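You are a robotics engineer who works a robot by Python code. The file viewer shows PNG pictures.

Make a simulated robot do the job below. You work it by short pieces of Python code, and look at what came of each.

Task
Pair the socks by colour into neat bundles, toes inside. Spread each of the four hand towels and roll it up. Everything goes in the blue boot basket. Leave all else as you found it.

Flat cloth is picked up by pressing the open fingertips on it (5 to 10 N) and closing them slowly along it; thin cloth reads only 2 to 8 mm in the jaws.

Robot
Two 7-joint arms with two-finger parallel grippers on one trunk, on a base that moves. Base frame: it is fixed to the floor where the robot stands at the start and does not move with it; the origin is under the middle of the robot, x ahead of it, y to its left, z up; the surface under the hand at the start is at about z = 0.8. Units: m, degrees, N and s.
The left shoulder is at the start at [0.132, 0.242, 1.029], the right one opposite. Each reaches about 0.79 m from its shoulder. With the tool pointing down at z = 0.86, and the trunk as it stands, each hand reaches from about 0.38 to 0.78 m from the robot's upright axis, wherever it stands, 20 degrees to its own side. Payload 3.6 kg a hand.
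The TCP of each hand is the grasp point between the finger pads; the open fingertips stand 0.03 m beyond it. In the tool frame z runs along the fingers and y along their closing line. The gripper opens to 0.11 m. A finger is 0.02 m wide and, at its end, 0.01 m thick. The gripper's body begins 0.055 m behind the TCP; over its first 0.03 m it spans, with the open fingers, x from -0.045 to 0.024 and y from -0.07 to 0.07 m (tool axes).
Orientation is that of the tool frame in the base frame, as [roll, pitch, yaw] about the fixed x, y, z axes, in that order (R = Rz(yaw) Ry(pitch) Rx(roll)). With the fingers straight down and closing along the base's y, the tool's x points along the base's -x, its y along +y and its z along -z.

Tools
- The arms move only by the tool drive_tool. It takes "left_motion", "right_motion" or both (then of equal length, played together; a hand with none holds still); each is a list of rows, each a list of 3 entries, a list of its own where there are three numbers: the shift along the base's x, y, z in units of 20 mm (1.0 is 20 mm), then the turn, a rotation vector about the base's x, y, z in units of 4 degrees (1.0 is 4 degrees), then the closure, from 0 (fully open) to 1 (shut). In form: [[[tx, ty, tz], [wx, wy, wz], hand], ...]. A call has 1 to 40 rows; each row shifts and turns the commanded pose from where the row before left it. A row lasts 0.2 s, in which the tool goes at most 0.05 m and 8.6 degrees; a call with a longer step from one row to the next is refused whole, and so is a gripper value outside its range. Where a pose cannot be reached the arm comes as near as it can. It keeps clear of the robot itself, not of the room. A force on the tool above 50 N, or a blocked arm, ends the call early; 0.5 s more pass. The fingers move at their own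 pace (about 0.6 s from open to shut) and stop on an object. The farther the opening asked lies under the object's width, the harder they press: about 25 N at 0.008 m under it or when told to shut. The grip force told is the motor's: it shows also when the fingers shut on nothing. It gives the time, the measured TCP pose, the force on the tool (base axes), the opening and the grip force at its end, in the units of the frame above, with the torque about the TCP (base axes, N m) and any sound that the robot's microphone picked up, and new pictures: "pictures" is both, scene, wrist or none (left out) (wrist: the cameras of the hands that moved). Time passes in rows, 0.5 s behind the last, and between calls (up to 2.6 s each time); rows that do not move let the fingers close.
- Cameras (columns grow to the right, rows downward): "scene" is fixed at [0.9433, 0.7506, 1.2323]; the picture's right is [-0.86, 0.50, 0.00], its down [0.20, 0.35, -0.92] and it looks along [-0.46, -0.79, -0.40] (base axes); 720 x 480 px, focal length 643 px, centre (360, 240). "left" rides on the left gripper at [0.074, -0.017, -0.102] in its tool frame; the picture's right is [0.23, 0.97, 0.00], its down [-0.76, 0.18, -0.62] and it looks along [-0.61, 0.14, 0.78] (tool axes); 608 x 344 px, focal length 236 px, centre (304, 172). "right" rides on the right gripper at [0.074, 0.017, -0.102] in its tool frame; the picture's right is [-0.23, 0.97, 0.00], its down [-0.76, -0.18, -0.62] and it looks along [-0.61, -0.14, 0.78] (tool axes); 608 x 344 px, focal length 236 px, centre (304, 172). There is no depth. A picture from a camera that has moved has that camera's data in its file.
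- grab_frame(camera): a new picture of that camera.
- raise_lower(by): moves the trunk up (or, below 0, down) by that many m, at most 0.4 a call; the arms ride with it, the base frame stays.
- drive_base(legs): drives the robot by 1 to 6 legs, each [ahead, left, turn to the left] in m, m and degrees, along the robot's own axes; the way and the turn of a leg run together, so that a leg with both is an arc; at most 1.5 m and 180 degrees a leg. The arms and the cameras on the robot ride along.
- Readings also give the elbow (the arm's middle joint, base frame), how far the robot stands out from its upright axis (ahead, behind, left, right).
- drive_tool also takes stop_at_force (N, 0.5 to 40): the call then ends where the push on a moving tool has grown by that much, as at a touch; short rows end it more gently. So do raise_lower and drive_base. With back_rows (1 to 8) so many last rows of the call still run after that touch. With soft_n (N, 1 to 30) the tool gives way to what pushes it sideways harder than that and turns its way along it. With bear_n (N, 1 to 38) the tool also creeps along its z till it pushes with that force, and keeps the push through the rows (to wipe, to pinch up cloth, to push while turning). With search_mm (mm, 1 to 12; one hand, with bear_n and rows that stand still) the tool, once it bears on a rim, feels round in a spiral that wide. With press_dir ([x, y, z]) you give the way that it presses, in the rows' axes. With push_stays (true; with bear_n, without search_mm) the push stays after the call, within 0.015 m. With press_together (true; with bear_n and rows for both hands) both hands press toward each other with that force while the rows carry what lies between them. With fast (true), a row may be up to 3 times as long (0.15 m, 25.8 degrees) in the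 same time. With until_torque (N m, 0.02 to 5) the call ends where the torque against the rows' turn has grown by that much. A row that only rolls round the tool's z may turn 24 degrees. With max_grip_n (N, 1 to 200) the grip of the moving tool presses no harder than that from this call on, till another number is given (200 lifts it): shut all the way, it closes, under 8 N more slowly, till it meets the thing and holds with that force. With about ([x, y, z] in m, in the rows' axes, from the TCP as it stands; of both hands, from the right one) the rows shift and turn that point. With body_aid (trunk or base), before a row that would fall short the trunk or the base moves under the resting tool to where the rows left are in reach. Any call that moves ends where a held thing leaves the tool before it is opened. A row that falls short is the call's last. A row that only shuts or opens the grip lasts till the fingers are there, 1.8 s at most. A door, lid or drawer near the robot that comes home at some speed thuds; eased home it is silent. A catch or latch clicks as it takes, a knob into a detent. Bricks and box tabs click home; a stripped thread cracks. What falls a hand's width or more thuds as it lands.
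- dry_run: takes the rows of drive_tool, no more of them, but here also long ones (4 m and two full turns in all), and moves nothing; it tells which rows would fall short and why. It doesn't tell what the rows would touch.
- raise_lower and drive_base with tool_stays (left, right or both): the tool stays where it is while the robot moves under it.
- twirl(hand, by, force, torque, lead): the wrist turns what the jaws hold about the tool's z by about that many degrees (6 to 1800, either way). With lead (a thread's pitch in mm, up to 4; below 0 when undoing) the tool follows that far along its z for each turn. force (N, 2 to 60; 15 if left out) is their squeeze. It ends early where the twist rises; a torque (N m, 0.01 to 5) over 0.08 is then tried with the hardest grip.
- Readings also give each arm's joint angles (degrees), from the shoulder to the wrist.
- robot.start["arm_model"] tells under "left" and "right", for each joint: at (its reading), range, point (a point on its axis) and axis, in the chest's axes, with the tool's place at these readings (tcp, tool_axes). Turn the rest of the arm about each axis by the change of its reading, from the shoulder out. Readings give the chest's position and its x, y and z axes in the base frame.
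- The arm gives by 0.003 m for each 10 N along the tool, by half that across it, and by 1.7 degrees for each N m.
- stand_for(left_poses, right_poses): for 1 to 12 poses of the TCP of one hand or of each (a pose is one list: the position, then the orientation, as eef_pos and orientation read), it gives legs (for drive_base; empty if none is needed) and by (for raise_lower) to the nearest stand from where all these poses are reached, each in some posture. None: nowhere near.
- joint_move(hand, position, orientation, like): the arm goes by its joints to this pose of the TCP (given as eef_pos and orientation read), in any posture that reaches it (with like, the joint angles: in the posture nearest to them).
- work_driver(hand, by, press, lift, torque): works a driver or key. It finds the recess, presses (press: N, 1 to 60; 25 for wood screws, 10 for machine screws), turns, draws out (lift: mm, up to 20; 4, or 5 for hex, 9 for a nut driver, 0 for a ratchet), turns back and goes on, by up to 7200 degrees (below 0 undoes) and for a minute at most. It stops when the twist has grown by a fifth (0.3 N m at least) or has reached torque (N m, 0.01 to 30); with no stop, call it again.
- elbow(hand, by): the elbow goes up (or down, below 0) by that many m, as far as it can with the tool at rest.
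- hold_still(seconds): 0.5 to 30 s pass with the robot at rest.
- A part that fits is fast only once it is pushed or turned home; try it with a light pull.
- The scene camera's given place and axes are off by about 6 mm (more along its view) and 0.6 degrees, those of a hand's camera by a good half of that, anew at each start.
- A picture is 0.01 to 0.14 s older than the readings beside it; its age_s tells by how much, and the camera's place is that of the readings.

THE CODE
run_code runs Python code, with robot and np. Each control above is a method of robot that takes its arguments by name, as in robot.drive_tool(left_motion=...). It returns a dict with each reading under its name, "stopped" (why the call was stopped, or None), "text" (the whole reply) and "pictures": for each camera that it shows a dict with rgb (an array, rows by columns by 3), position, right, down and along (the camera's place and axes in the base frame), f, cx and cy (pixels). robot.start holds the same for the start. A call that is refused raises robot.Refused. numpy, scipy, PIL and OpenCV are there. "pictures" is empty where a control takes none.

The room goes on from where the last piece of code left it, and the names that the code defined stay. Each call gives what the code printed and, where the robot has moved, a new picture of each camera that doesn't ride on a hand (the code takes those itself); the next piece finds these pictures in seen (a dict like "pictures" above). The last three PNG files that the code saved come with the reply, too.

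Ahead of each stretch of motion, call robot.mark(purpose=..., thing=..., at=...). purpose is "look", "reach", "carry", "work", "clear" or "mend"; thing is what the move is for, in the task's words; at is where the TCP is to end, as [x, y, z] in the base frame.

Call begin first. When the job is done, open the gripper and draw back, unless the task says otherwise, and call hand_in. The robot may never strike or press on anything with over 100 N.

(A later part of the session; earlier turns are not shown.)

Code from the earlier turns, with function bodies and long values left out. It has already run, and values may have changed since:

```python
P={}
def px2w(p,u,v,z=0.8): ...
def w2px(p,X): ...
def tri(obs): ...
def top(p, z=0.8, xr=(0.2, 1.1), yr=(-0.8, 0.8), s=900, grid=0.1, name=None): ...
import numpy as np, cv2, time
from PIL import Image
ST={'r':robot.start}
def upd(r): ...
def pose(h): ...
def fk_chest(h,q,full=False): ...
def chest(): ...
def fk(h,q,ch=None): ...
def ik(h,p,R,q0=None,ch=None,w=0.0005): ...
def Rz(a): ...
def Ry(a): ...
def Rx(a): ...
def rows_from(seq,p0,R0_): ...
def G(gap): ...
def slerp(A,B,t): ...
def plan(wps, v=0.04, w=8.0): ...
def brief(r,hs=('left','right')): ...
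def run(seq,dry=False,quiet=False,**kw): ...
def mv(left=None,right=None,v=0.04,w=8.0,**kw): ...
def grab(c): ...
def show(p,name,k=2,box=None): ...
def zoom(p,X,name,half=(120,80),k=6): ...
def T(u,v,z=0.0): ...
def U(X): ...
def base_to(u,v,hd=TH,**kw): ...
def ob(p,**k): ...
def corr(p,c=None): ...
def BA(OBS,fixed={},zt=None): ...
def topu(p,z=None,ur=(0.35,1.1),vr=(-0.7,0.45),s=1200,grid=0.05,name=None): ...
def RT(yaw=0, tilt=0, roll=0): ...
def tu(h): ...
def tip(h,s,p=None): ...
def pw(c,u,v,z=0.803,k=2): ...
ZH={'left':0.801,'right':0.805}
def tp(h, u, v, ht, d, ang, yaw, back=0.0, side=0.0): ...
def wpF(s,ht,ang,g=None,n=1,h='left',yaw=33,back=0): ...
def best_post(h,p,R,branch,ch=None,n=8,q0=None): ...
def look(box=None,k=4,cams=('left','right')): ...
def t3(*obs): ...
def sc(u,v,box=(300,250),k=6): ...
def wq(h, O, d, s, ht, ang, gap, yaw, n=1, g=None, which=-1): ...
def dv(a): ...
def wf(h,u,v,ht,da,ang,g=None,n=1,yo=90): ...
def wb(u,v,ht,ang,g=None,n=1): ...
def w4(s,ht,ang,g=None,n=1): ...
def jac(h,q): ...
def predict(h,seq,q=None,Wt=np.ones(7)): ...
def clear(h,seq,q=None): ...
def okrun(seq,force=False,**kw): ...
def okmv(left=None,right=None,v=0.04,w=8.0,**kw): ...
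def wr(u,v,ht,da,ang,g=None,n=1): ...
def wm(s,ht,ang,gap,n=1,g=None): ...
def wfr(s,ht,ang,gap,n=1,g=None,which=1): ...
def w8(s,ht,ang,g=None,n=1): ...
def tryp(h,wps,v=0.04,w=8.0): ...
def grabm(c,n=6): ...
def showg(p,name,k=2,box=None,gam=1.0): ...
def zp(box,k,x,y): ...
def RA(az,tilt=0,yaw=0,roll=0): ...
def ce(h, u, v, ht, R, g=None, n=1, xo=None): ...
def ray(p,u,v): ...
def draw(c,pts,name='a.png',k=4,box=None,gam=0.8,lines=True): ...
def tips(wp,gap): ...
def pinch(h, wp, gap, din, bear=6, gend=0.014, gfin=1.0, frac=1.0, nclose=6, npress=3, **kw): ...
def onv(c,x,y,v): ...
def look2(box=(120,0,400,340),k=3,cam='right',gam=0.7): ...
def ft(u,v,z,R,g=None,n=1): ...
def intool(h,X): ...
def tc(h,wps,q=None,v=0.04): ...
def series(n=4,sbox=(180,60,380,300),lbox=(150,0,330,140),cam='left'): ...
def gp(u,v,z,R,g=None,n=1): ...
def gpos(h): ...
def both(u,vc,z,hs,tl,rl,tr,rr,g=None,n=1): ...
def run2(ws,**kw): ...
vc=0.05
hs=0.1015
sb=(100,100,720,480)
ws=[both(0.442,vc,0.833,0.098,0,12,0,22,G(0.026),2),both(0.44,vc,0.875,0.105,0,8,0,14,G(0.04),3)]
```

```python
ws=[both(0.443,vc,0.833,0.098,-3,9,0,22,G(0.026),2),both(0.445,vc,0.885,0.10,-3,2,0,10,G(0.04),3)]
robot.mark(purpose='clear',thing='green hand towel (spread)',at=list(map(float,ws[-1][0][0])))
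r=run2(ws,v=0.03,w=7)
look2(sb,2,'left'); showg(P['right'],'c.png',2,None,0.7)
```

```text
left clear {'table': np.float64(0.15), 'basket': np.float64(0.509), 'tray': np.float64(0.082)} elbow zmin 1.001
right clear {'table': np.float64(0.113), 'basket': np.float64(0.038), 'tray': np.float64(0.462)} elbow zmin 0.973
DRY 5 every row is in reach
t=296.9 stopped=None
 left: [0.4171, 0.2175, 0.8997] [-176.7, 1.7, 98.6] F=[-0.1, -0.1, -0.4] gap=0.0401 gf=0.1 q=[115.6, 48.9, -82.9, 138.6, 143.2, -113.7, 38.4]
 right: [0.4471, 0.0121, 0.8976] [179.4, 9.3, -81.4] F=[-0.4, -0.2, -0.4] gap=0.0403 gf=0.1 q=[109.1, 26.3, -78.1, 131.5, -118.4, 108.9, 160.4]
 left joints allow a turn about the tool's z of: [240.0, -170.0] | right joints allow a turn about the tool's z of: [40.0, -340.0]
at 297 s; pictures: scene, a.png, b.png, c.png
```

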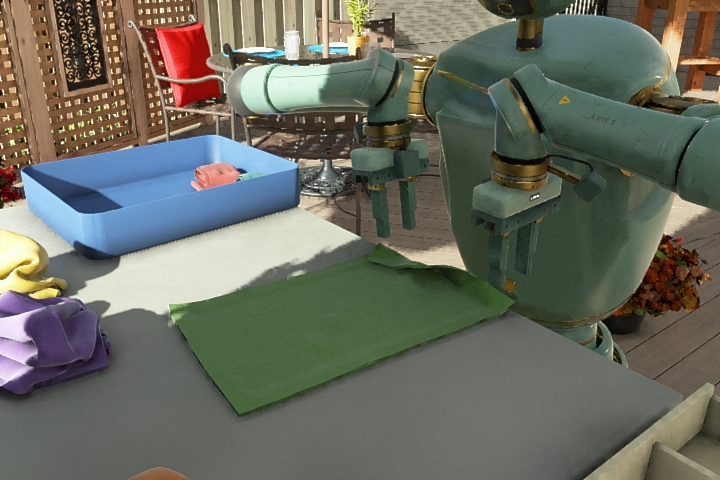

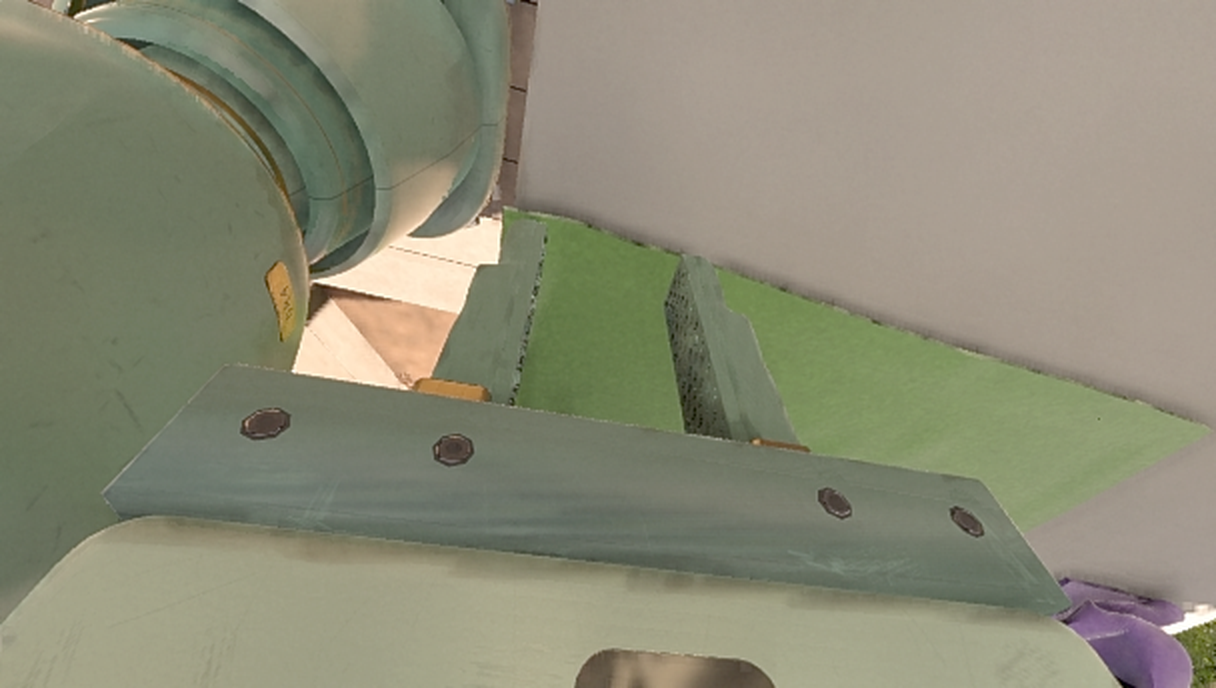

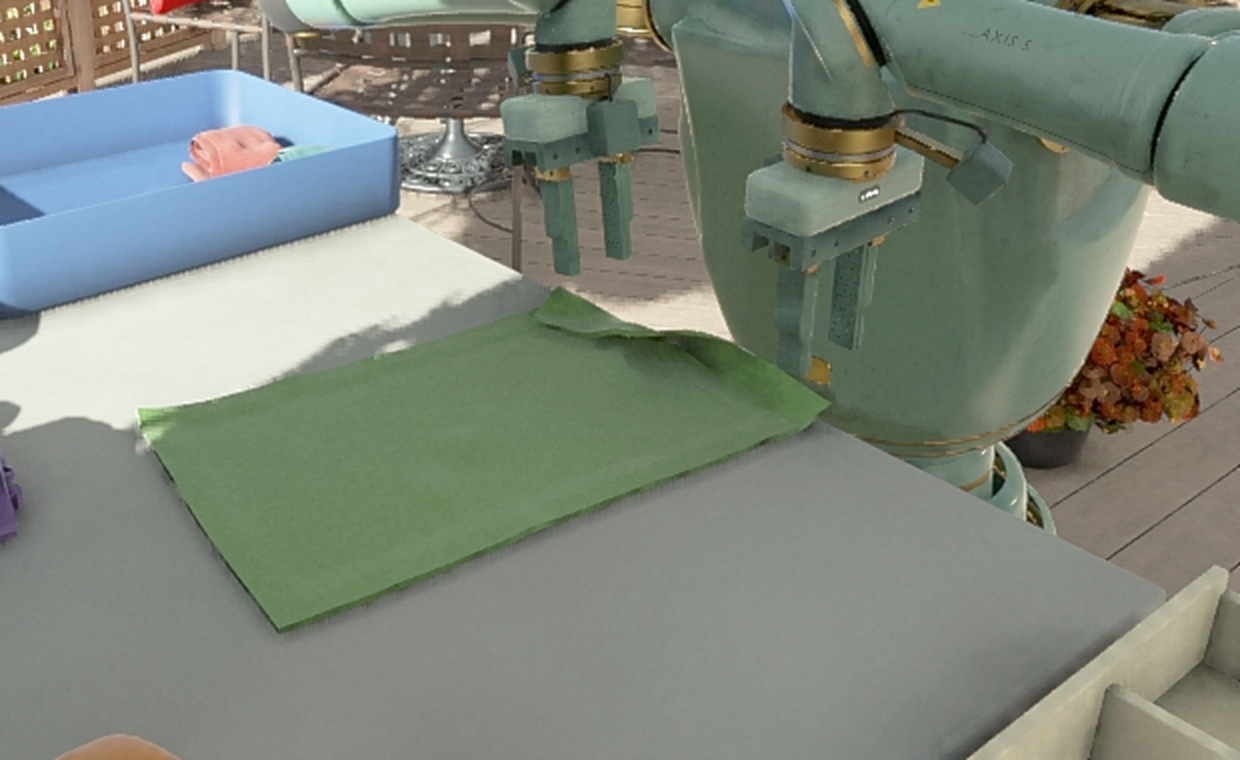

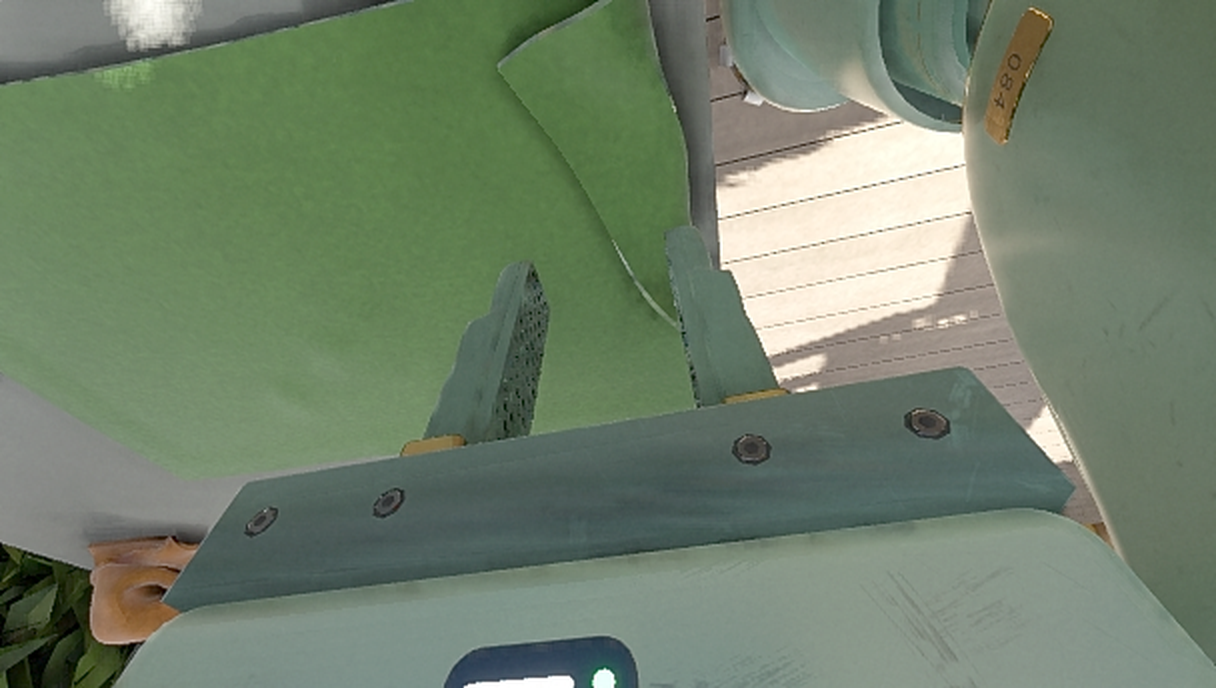

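```python
for c in ['scene','left','right']: P[c]=grabm(c,3)
def gam(p,g=0.7): q=dict(p); q['rgb']=(255*(p['rgb']/255.)**g).astype('u1'); return q
ims=[topu(gam(P[c]),0.805,(0.35,0.87),(-0.2,0.22),1200,0.05) for c in ['left','scene','right']]
Image.fromarray(np.hstack(ims)).save('a.png')
showg(P['scene'],'b.png',6,(340,220,540,340),0.6)
```

```text
at 297 s; pictures: a.png, b.png
```

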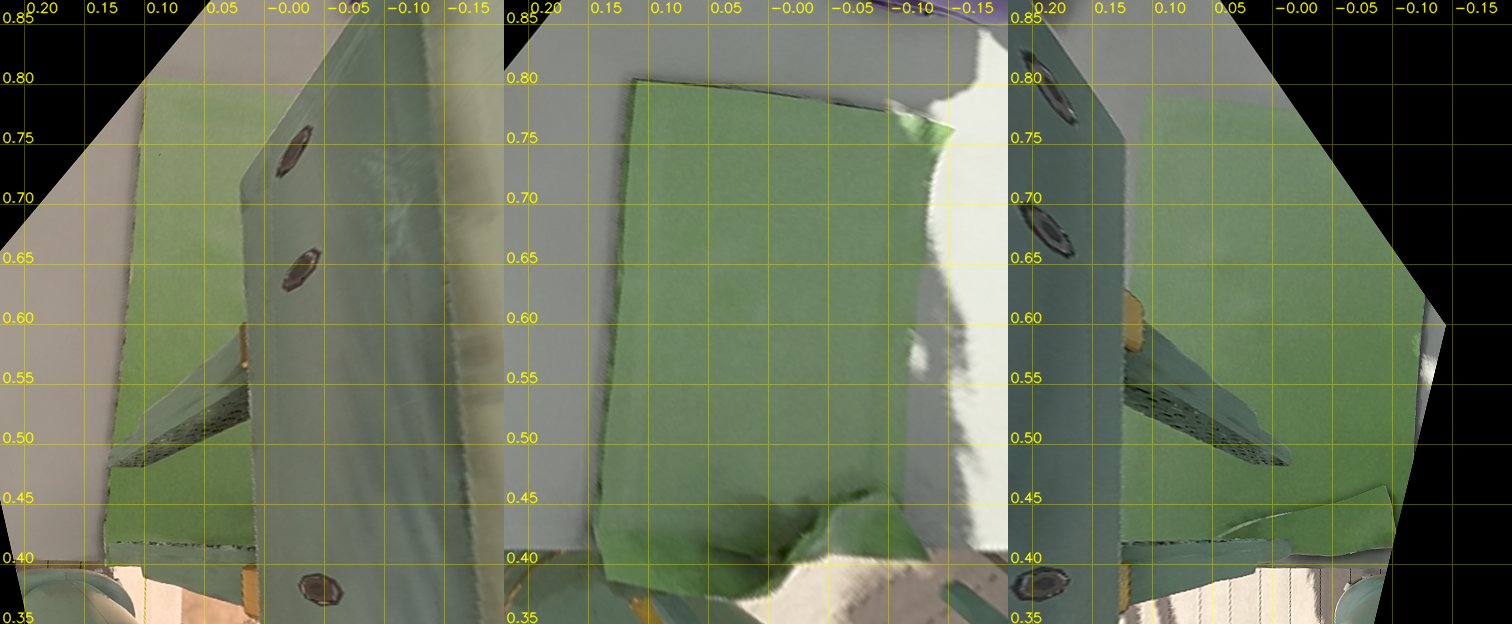

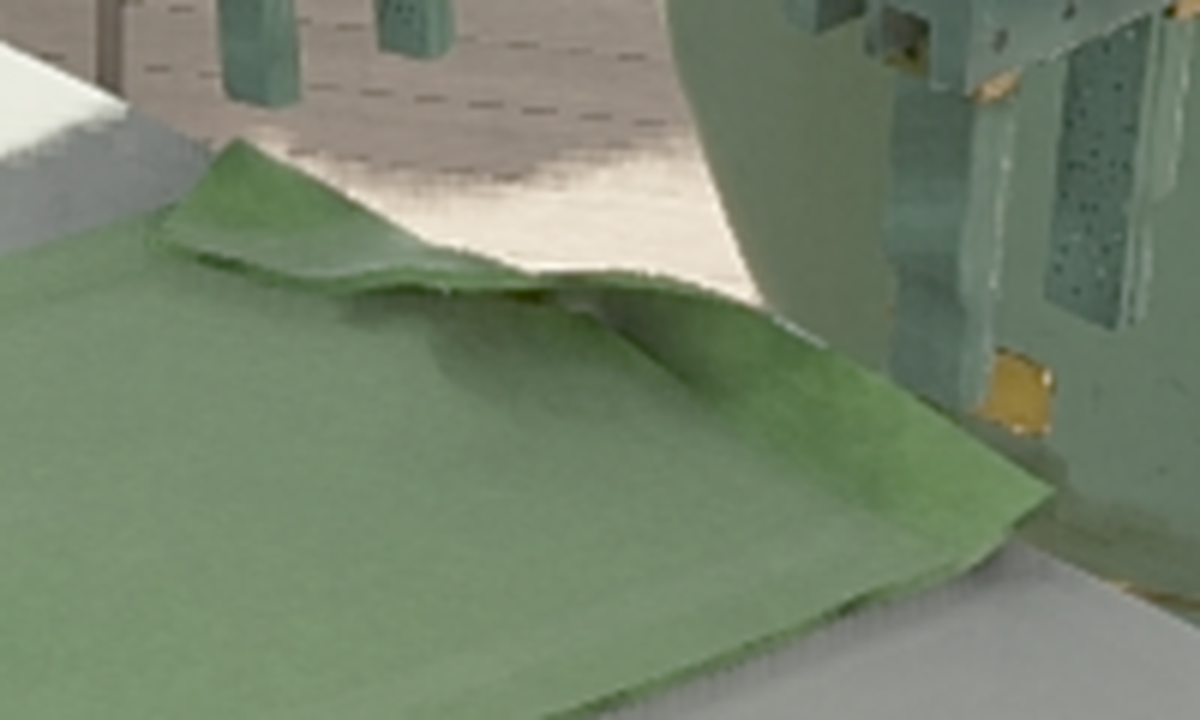

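```python
b6=(340,220,540,340)
print(t3(('left',503/2,207/2),('scene',*zp(b6,6,1053,490))))
print(t3(('right',498/2,66/2),('scene',*zp(b6,6,150,235))))
for px in [(900,385),(820,340),(720,292),(620,275)]:
    print(px,[onv('scene',*zp(b6,6,*px),v) for v in (0.12,0.10,0.08,0.06,0.04)])
for px in [(950,545),(800,465),(690,385)]: print(pw('scene',*zp(b6,6,*px),0.806,1).round(3))
```

```text
(array([0.3985, 0.139 , 0.8123]), np.float64(0.003))
(array([ 0.4656, -0.0952,  0.8081]), np.float64(0.0011))
(900, 385) [array([0.428, 0.12 , 0.839]), array([0.403, 0.1  , 0.823]), array([0.377, 0.08 , 0.807]), array([0.351, 0.06 , 0.79 ]), array([0.326, 0.04 , 0.774])]
(820, 340) [array([0.457, 0.12 , 0.859]), array([0.433, 0.1  , 0.844]), array([0.408, 0.08 , 0.828]), array([0.384, 0.06 , 0.813]), array([0.36 , 0.04 , 0.798])]
(720, 292) [array([0.491, 0.12 , 0.881]), array([0.468, 0.1  , 0.867]), array([0.445, 0.08 , 0.852]), array([0.422, 0.06 , 0.837]), array([0.399, 0.04 , 0.823])]
(620, 275) [array([0.521, 0.12 , 0.894]), array([0.5 , 0.1 , 0.88]), array([0.478, 0.08 , 0.866]), array([0.456, 0.06 , 0.852]), array([0.435, 0.04 , 0.838])]
[0.428 0.137 0.806]
[0.426 0.091 0.806]
[0.416 0.048 0.806]
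at 297 s; pictures: none, as the robot has not moved
```

```python
dG=dv(-5)
def wl(O,d,s,ht,ang,gap,n=1,g=None,which=-1):
    az=np.degrees(np.arctan2(d[1],d[0])); return wq('left',O,d,s,ht,ang,gap,az-90,n,g,which)
def wrr(O,d,s,ht,ang,gap,n=1,g=None,which=-1):
    az=np.degrees(np.arctan2(d[1],d[0])); return wq('right',O,d,s,ht,ang,gap,az+90,n,g,which)
OL=np.array([0.425,0.075]); OR=np.array([0.41,-0.06])
Lw=[wl(OL,dG,0,0.04,4,0.04,2,which=1),wl(OL,dG,0,0.006,4,0.04,3,which=1),wl(OL,dG,0,0.005,3,0.014,4,which=1),wl(OL,dG,0,0.005,3,0.003,2,g=1.0,which=1)]
hr=wrr(OR,dG,0.012,0.07,-4,0.04,which=0)
Rw=[(hr[0],hr[1],hr[2],2)]*4
robot.mark(purpose='work',thing='green hand towel (roll)',at=list(map(float,Lw[-1][0])))
r=okmv(left=Lw,right=Rw,v=0.025)
look2(sb,2,'left')
```

```text
left clear {'table': np.float64(0.163), 'basket': np.float64(0.409), 'tray': np.float64(0.105)} elbow zmin 1.023
right clear {'table': np.float64(0.18), 'basket': np.float64(0.11), 'tray': np.float64(0.442)} elbow zmin 1.046
DRY 13 every row is in reach
t=299.8 stopped=None
 left: [0.4087, 0.138, 0.8365] [-177.1, -0.1, 93.9] F=[-0.2, 0.0, -0.2] gap=0.0046 gf=2.8 q=[107.9, 29.7, -89.7, 136.6, 127.7, -109.2, 47.8]
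 right: [0.4249, 0.0025, 0.904] [-176.0, -0.4, -86.4] F=[-0.1, 0.0, 0.0] gap=0.0403 gf=0.1 q=[116.9, 19.5, -82.0, 133.9, -118.8, 116.1, 170.9]
 left joints allow a turn about the tool's z of: [250.0, -190.0] | right joints allow a turn about the tool's z of: [30.0, -170.0]
at 300 s; pictures: scene, a.png, b.png
```

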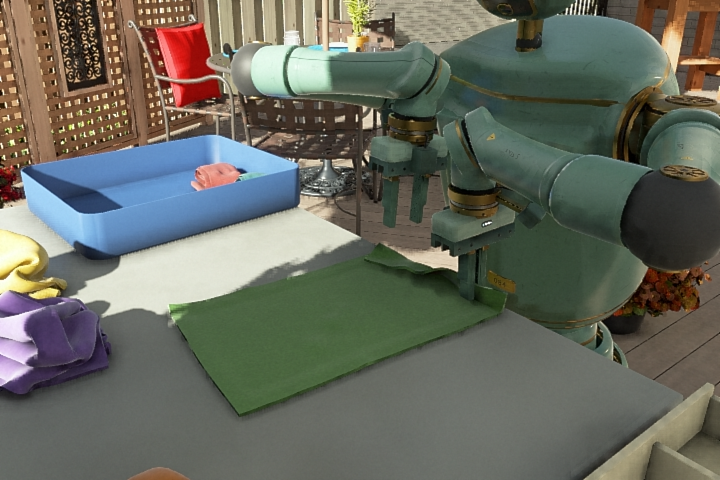

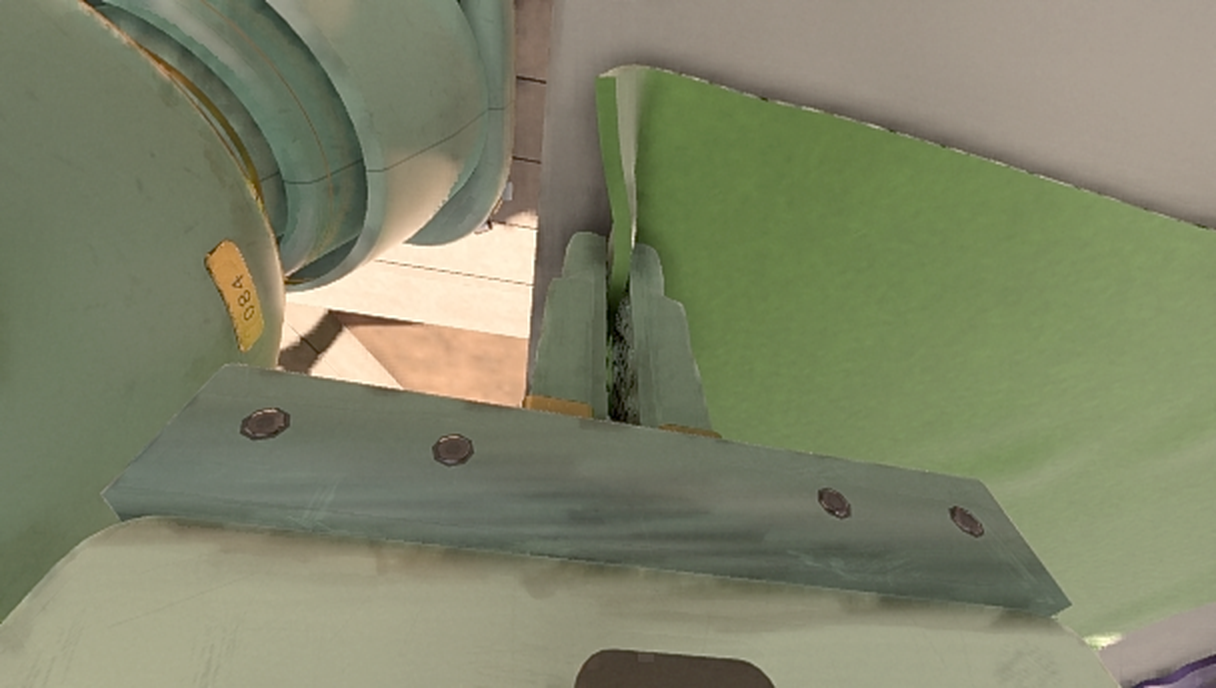

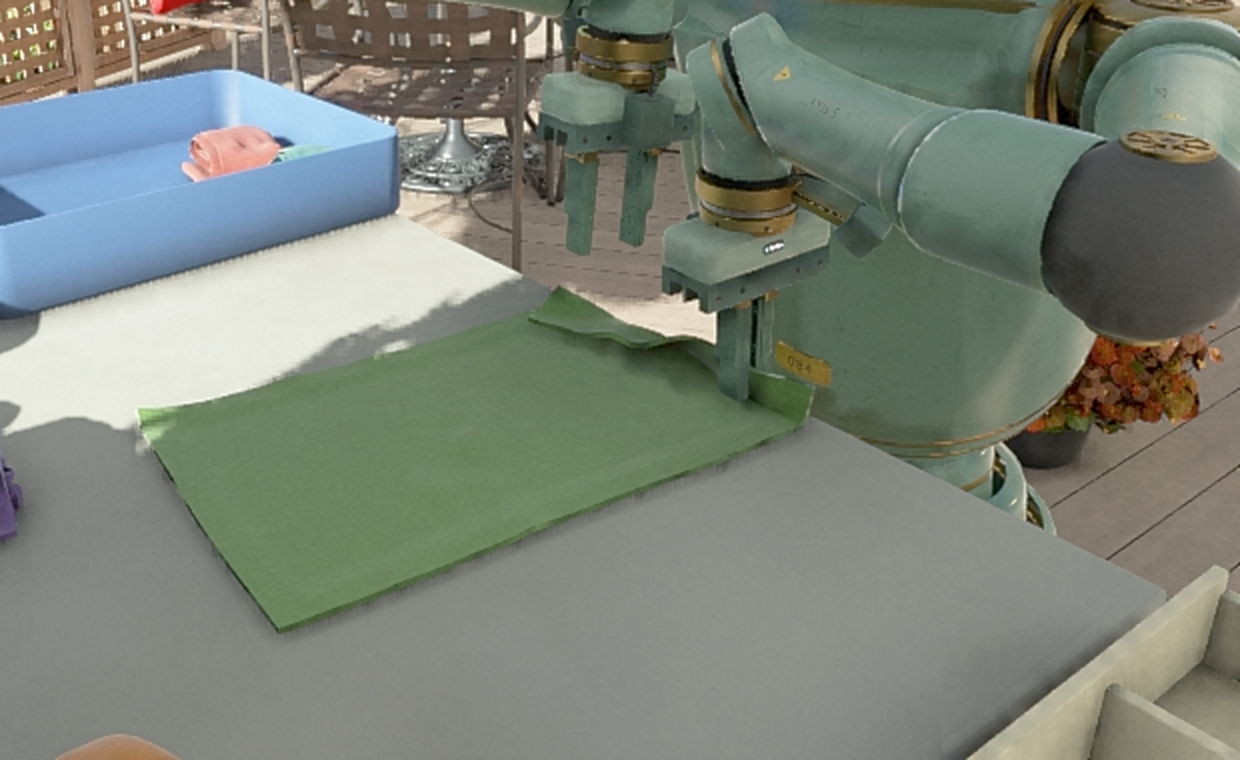

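```python
Lw=[wl(OL,dG,0.008,0.020,10,0.003,2,g=1.0,which=0),wl(OL,dG,0.032,0.022,20,0.003,2,g=1.0,which=0),wl(OL,dG,0.044,0.014,28,0.003,2,g=1.0,which=0),
    wl(OL,dG,0.072,0.012,28,0.026,3,which=1),wl(OL,dG,0.09,0.016,24,0.03,1,which=1),wl(OL,dG,0.05,0.055,6,0.04,3,which=0)]
r=okmv(left=Lw,v=0.03)
look2(sb,2,'left'); showg(P['right'],'c.png',2,None,0.7)
```

```text
left clear {'table': np.float64(0.149), 'basket': np.float64(0.392), 'tray': np.float64(0.102)} elbow zmin 1.016
DRY 13 every row is in reach
t=302.8 stopped=None
 left: [0.4618, 0.1408, 0.8858] [-174.1, 0.2, 93.6] F=[0.0, -0.1, -0.4] gap=0.0401 gf=0.0 q=[114.1, 29.7, -86.1, 123.5, 140.9, -113.4, 37.0]
 left joints allow a turn about the tool's z of: [240.0, -190.0]
at 303 s; pictures: scene, a.png, b.png, c.png
```

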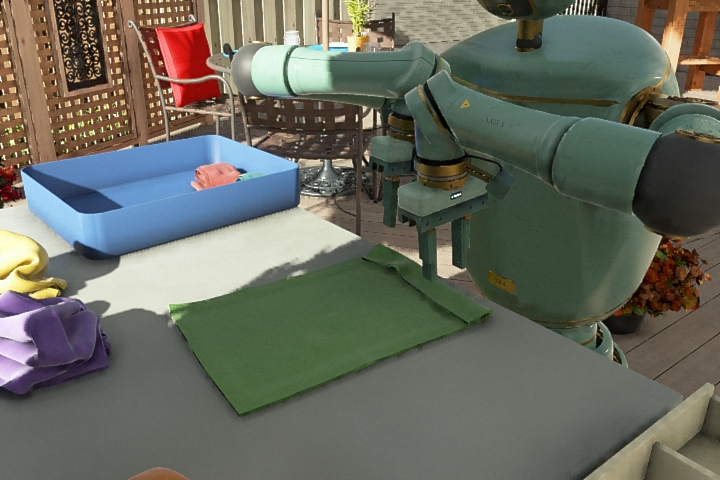

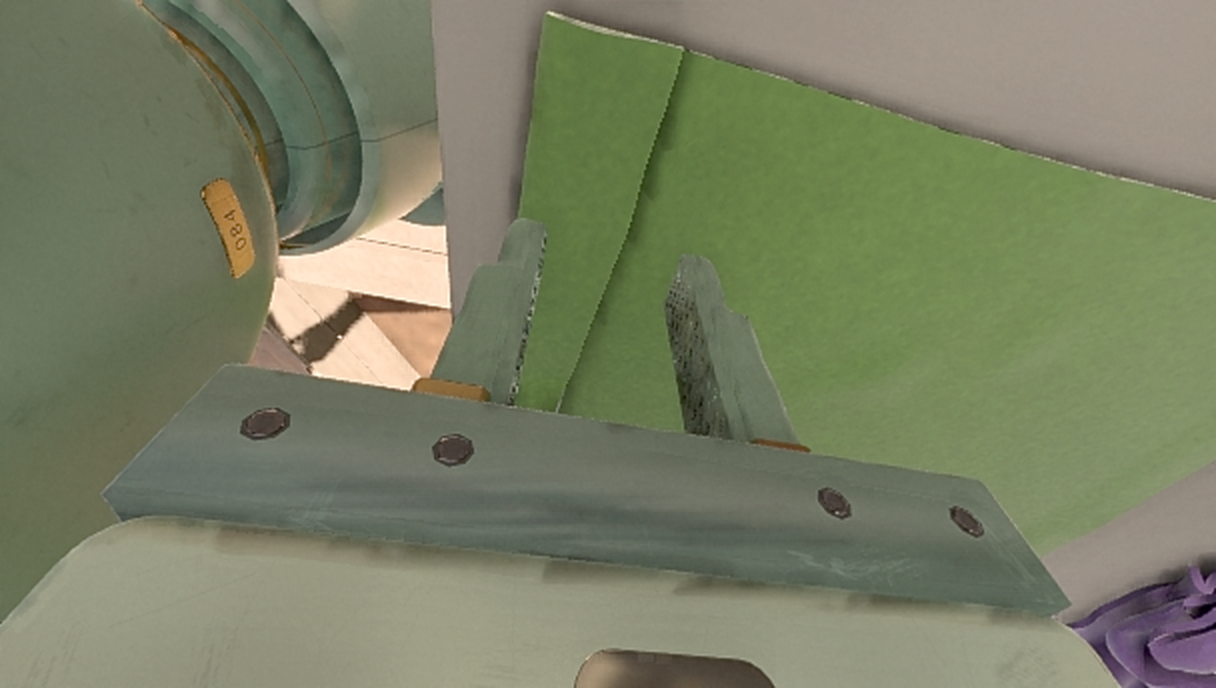

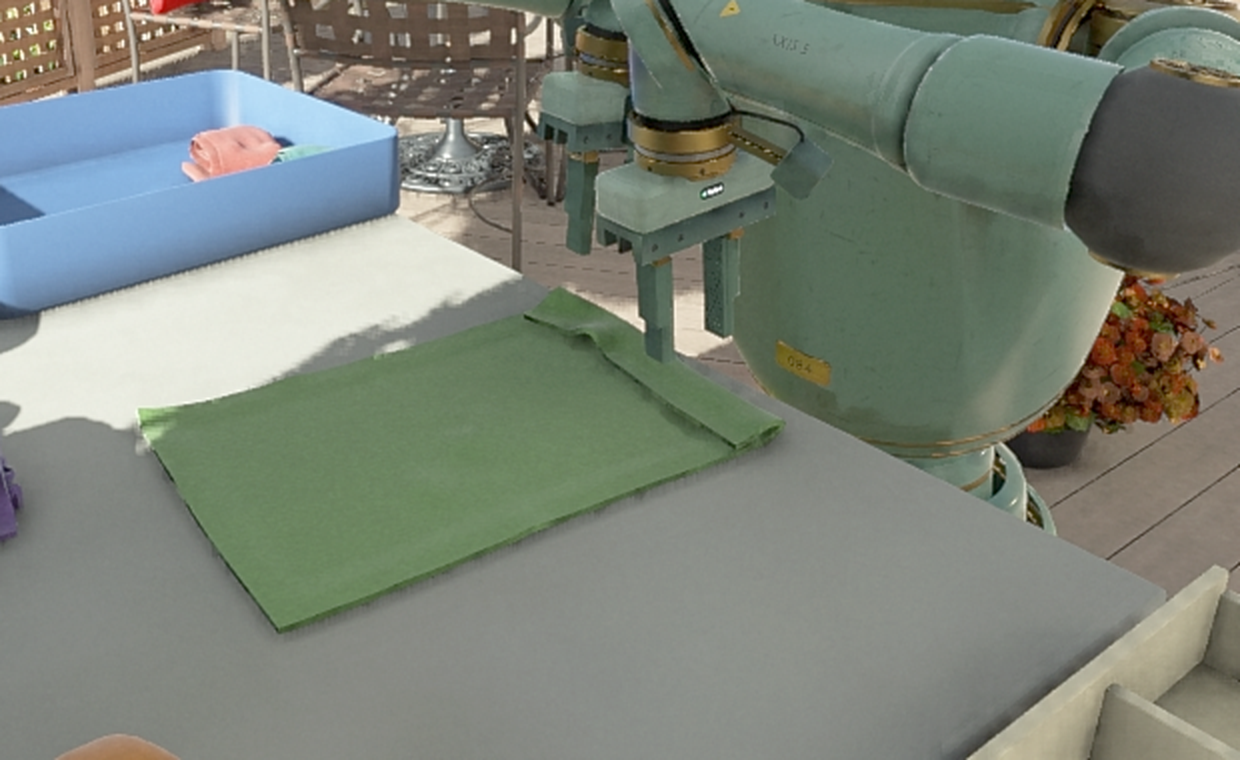

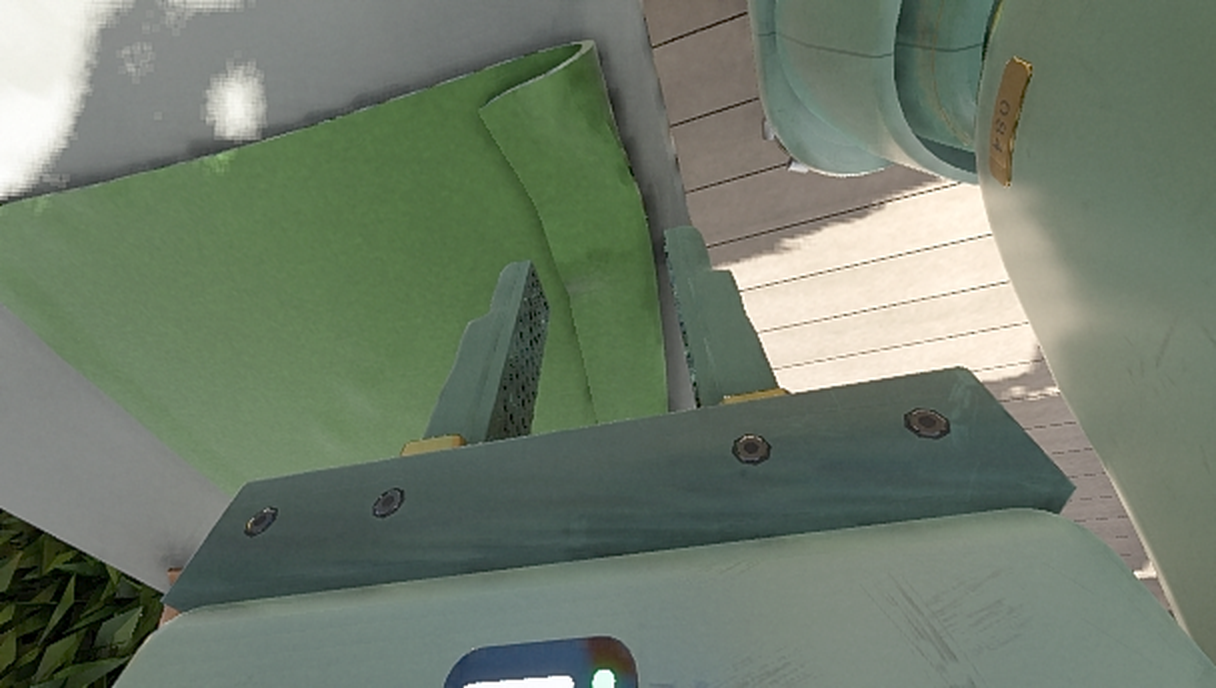

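```python
def tops(ur=(0.38,0.62),z=0.81,vr=(-0.17,0.19),s=2000,cams=('left','right'),name='a.png'):
    ims=[topu(gam(P[c]),z,ur,vr,s,0.025) for c in cams]
    Image.fromarray(np.hstack(ims)).save(name)
for c,pts in [('left',[(548,12),(685,47),(520,205),(628,235)]),('right',[(593,42),(480,110),(640,195),(540,215),(667,410),(597,420)])]:
    for p in pts: print(c,p,pw(c,*p,0.81).round(3))
tops()
```

```text
left (548, 12) [0.445 0.131 0.81 ]
left (685, 47) [0.489 0.128 0.81 ]
left (520, 205) [0.437 0.067 0.81 ]
left (628, 235) [0.481 0.061 0.81 ]
right (593, 42) [ 0.413 -0.113  0.81 ]
right (480, 110) [ 0.461 -0.106  0.81 ]
right (640, 195) [ 0.412 -0.057  0.81 ]
right (540, 215) [ 0.456 -0.061  0.81 ]
right (667, 410) [0.432 0.069 0.81 ]
right (597, 420) [0.474 0.067 0.81 ]
at 303 s; pictures: a.png
```

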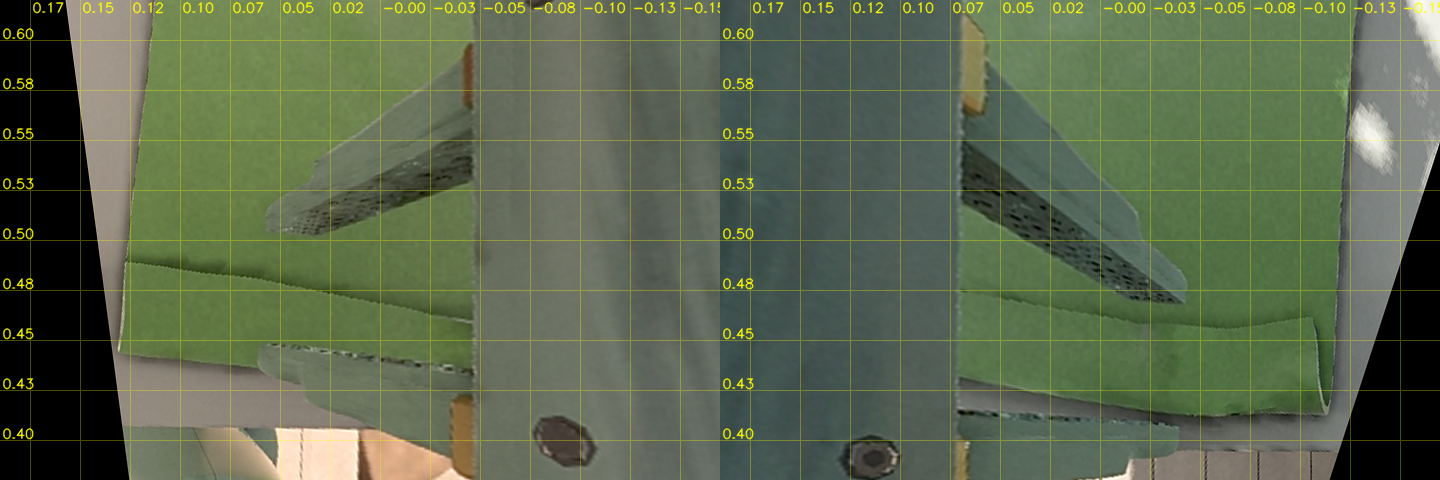

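```python
def wh(h,O,d,s,ht,ang,gap,n=1,g=None,which=-1,roll=None,yo=None):
    az=np.degrees(np.arctan2(d[1],d[0]))
    roll=ROLL[h] if roll is None else roll; yo=YO[h] if yo is None else yo
    a=np.radians(ang); s=s-which*np.cos(a)*gap/2; ht=ht+which*np.sin(a)*gap/2
    q=np.array(O)[:2]+np.array(d)[:2]*s
    R=Rz(az)*RT(yo,-ang,roll)
    return (T(q[0],q[1],ZH[h]+ht+0.009*abs(np.sin(np.radians(roll))))-0.03*R.apply([0,0,1]),R,G(gap) if g is None else g,n)
ROLL={'left':-2,'right':7}; YO={'left':-90,'right':97}
def path2(Os,d,steps):
    return {h:[wh(h,Os[h],d,*st[:5],**(st[5] if len(st)>5 else {})) for st in steps] for h in Os}
def go2(Os,d,steps,v=0.03,w=8.5,**kw):
    W=path2(Os,d,steps); return okmv(left=W.get('left'),right=W.get('right'),v=v,w=w,**kw)
F_=dict(which=1); M_=dict(which=0)
Os={'left':(0.439,0.076),'right':(0.412,-0.058)}
robot.mark(purpose='work',thing='green hand towel (roll)',at=list(map(float,T(0.46,0.076,0.84))))
r=go2(Os,dG,[(0.032,0.035,-6,0.04,2,F_),(0.032,0.008,-6,0.04,2,F_)])
look2(sb,2,'left'); showg(P['right'],'c.png',2,None,0.7)
```

```text
left clear {'table': np.float64(0.162), 'basket': np.float64(0.419), 'tray': np.float64(0.103)} elbow zmin 1.022
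right clear {'table': np.float64(0.167), 'basket': np.float64(0.093), 'tray': np.float64(0.438)} elbow zmin 1.027
DRY 4 every row is in reach
t=303.9 stopped=None
 left: [0.4319, 0.1427, 0.8372] [174.2, 1.9, 93.5] F=[0.1, -0.2, -0.4] gap=0.0401 gf=0.0 q=[108.1, 31.7, -89.7, 138.7, 118.8, -109.1, 47.4]
 right: [0.4247, 0.0007, 0.8404] [-173.1, 6.4, -79.6] F=[-0.3, 0.1, 0.2] gap=0.0403 gf=0.0 q=[108.2, 24.1, -89.4, 140.7, -132.4, 106.1, 171.3]
 left joints allow a turn about the tool's z of: [250.0, -140.0] | right joints allow a turn about the tool's z of: [30.0, -250.0]
at 304 s; pictures: scene, a.png, b.png, c.png
```

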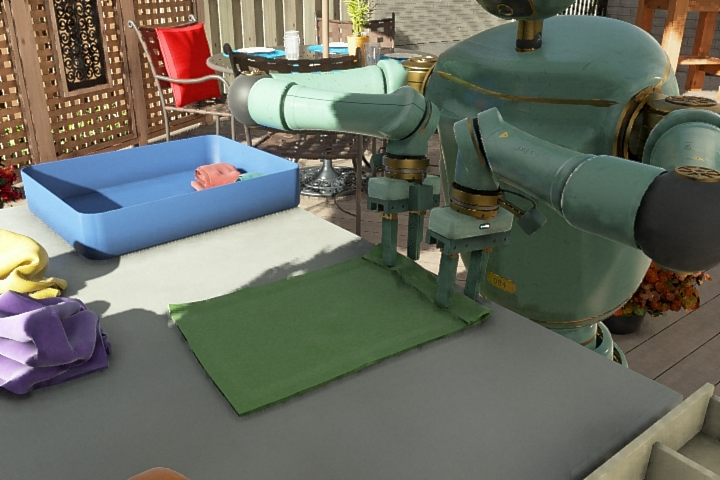

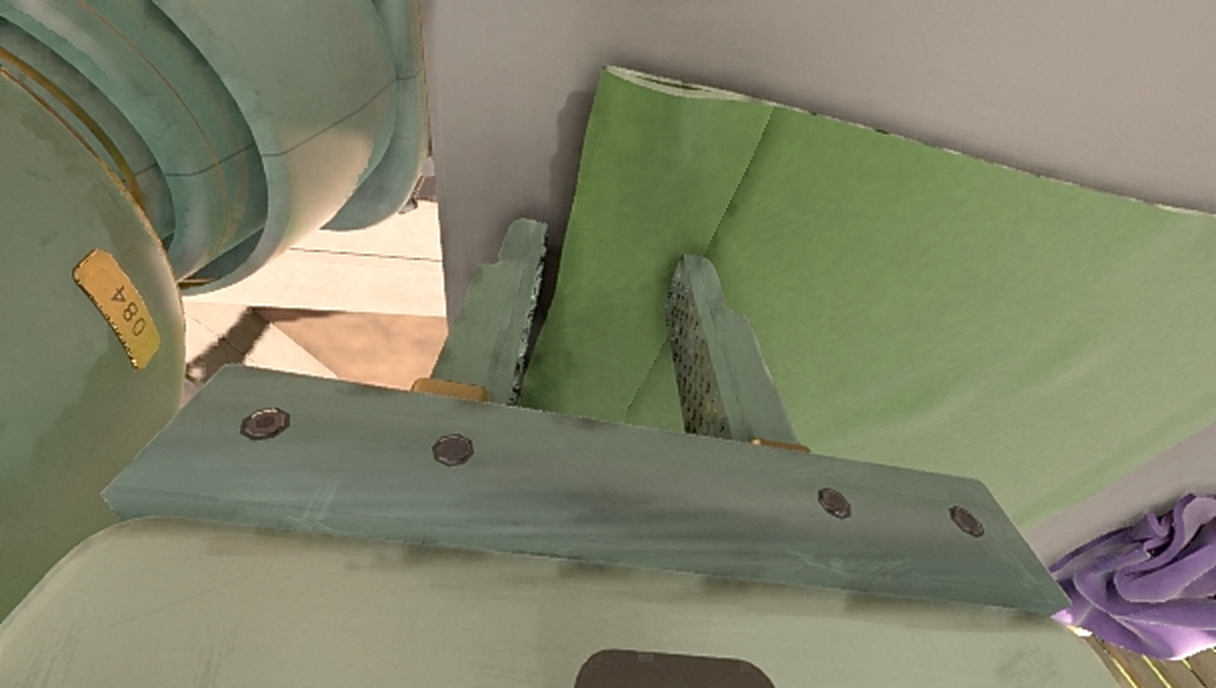

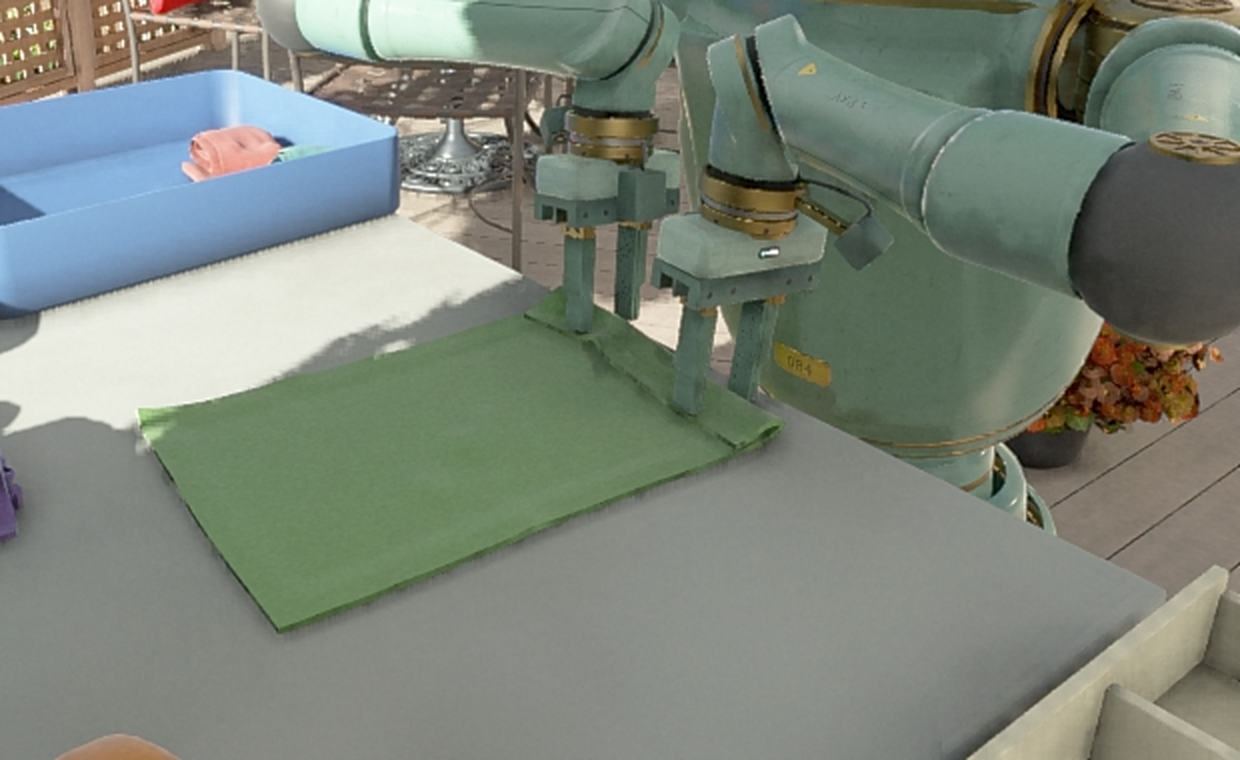

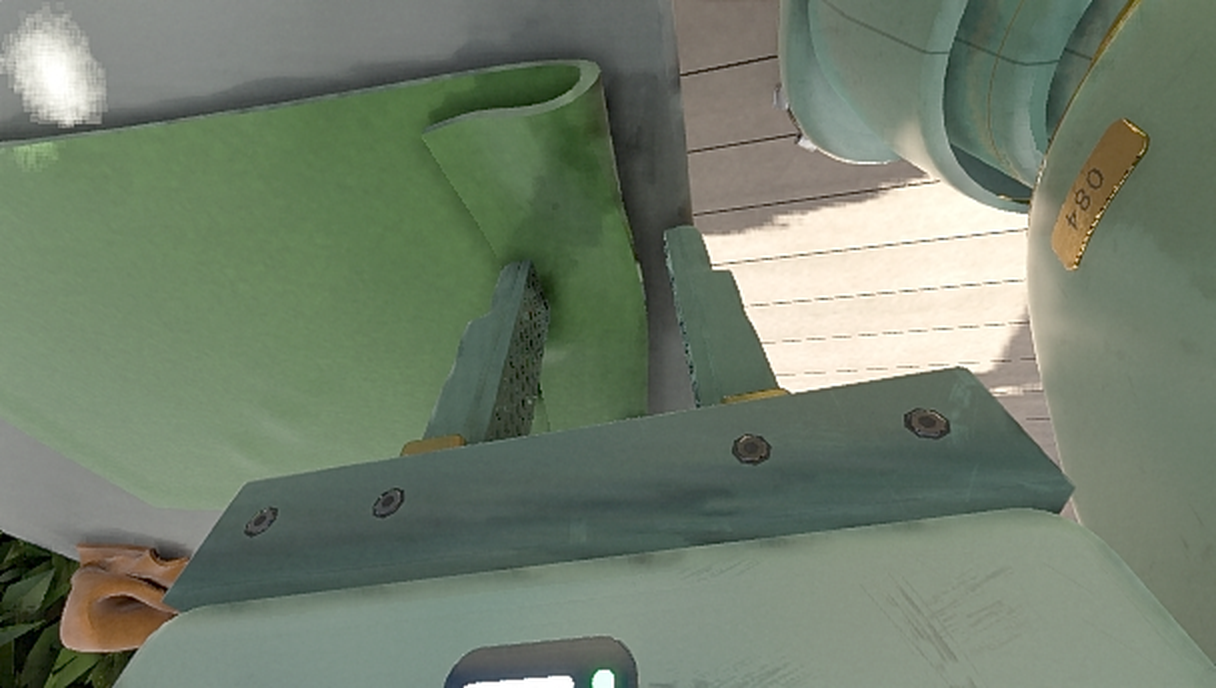

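```python
r=go2(Os,dG,[(0.032,0.008,-6,0.04,2,F_),(0.032,0.008,-6,0.016,5,F_),(0.032,0.008,-6,0.007,2,dict(which=1,g=G(0.002)))],bear_n=4,press_dir=[0,0,-1])
def hts():
    for h in ('left','right'):
        p,R=pose(h)[:2]; g=ST['r'][h+'_finger_gap']; X=[U(p+R.apply([0,s*g/2,0.03])) for s in (1,-1)]; X.sort(key=lambda x:x[0])
        print(h,'rear',(X[0]-[0,0,ZH[h]]).round(4),'front',(X[1]-[0,0,ZH[h]]).round(4))
hts()
look2(sb,2,'left'); showg(P['right'],'c.png',2,None,0.7)
```

```text
left clear {'table': np.float64(0.163), 'basket': np.float64(0.418), 'tray': np.float64(0.104)} elbow zmin 1.023
right clear {'table': np.float64(0.166), 'basket': np.float64(0.091), 'tray': np.float64(0.438)} elbow zmin 1.026
DRY 9 every row is in reach
t=306.3 stopped=None
 left: [0.4472, 0.1428, 0.8347] [173.9, 1.8, 93.6] F=[-1.7, -0.3, 4.4] gap=0.0086 gf=21.1 q=[107.3, 31.8, -89.6, 135.7, 118.0, -109.2, 44.5]
 right: [0.4413, 0.002, 0.838] [-173.1, 5.9, -79.0] F=[-0.8, 0.4, 3.8] gap=0.0105 gf=22.2 q=[108.3, 25.3, -90.1, 137.9, -131.9, 105.0, 167.3]
 left joints allow a turn about the tool's z of: [240.0, -140.0] | right joints allow a turn about the tool's z of: [30.0, -360.0]
left rear [0.4624 0.0735 0.0034] front [0.4709 0.0728 0.0043]
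right rear [ 0.4349 -0.061   0.0037] front [ 0.4453 -0.0606  0.005 ]
at 306 s; pictures: scene, a.png, b.png, c.png
```

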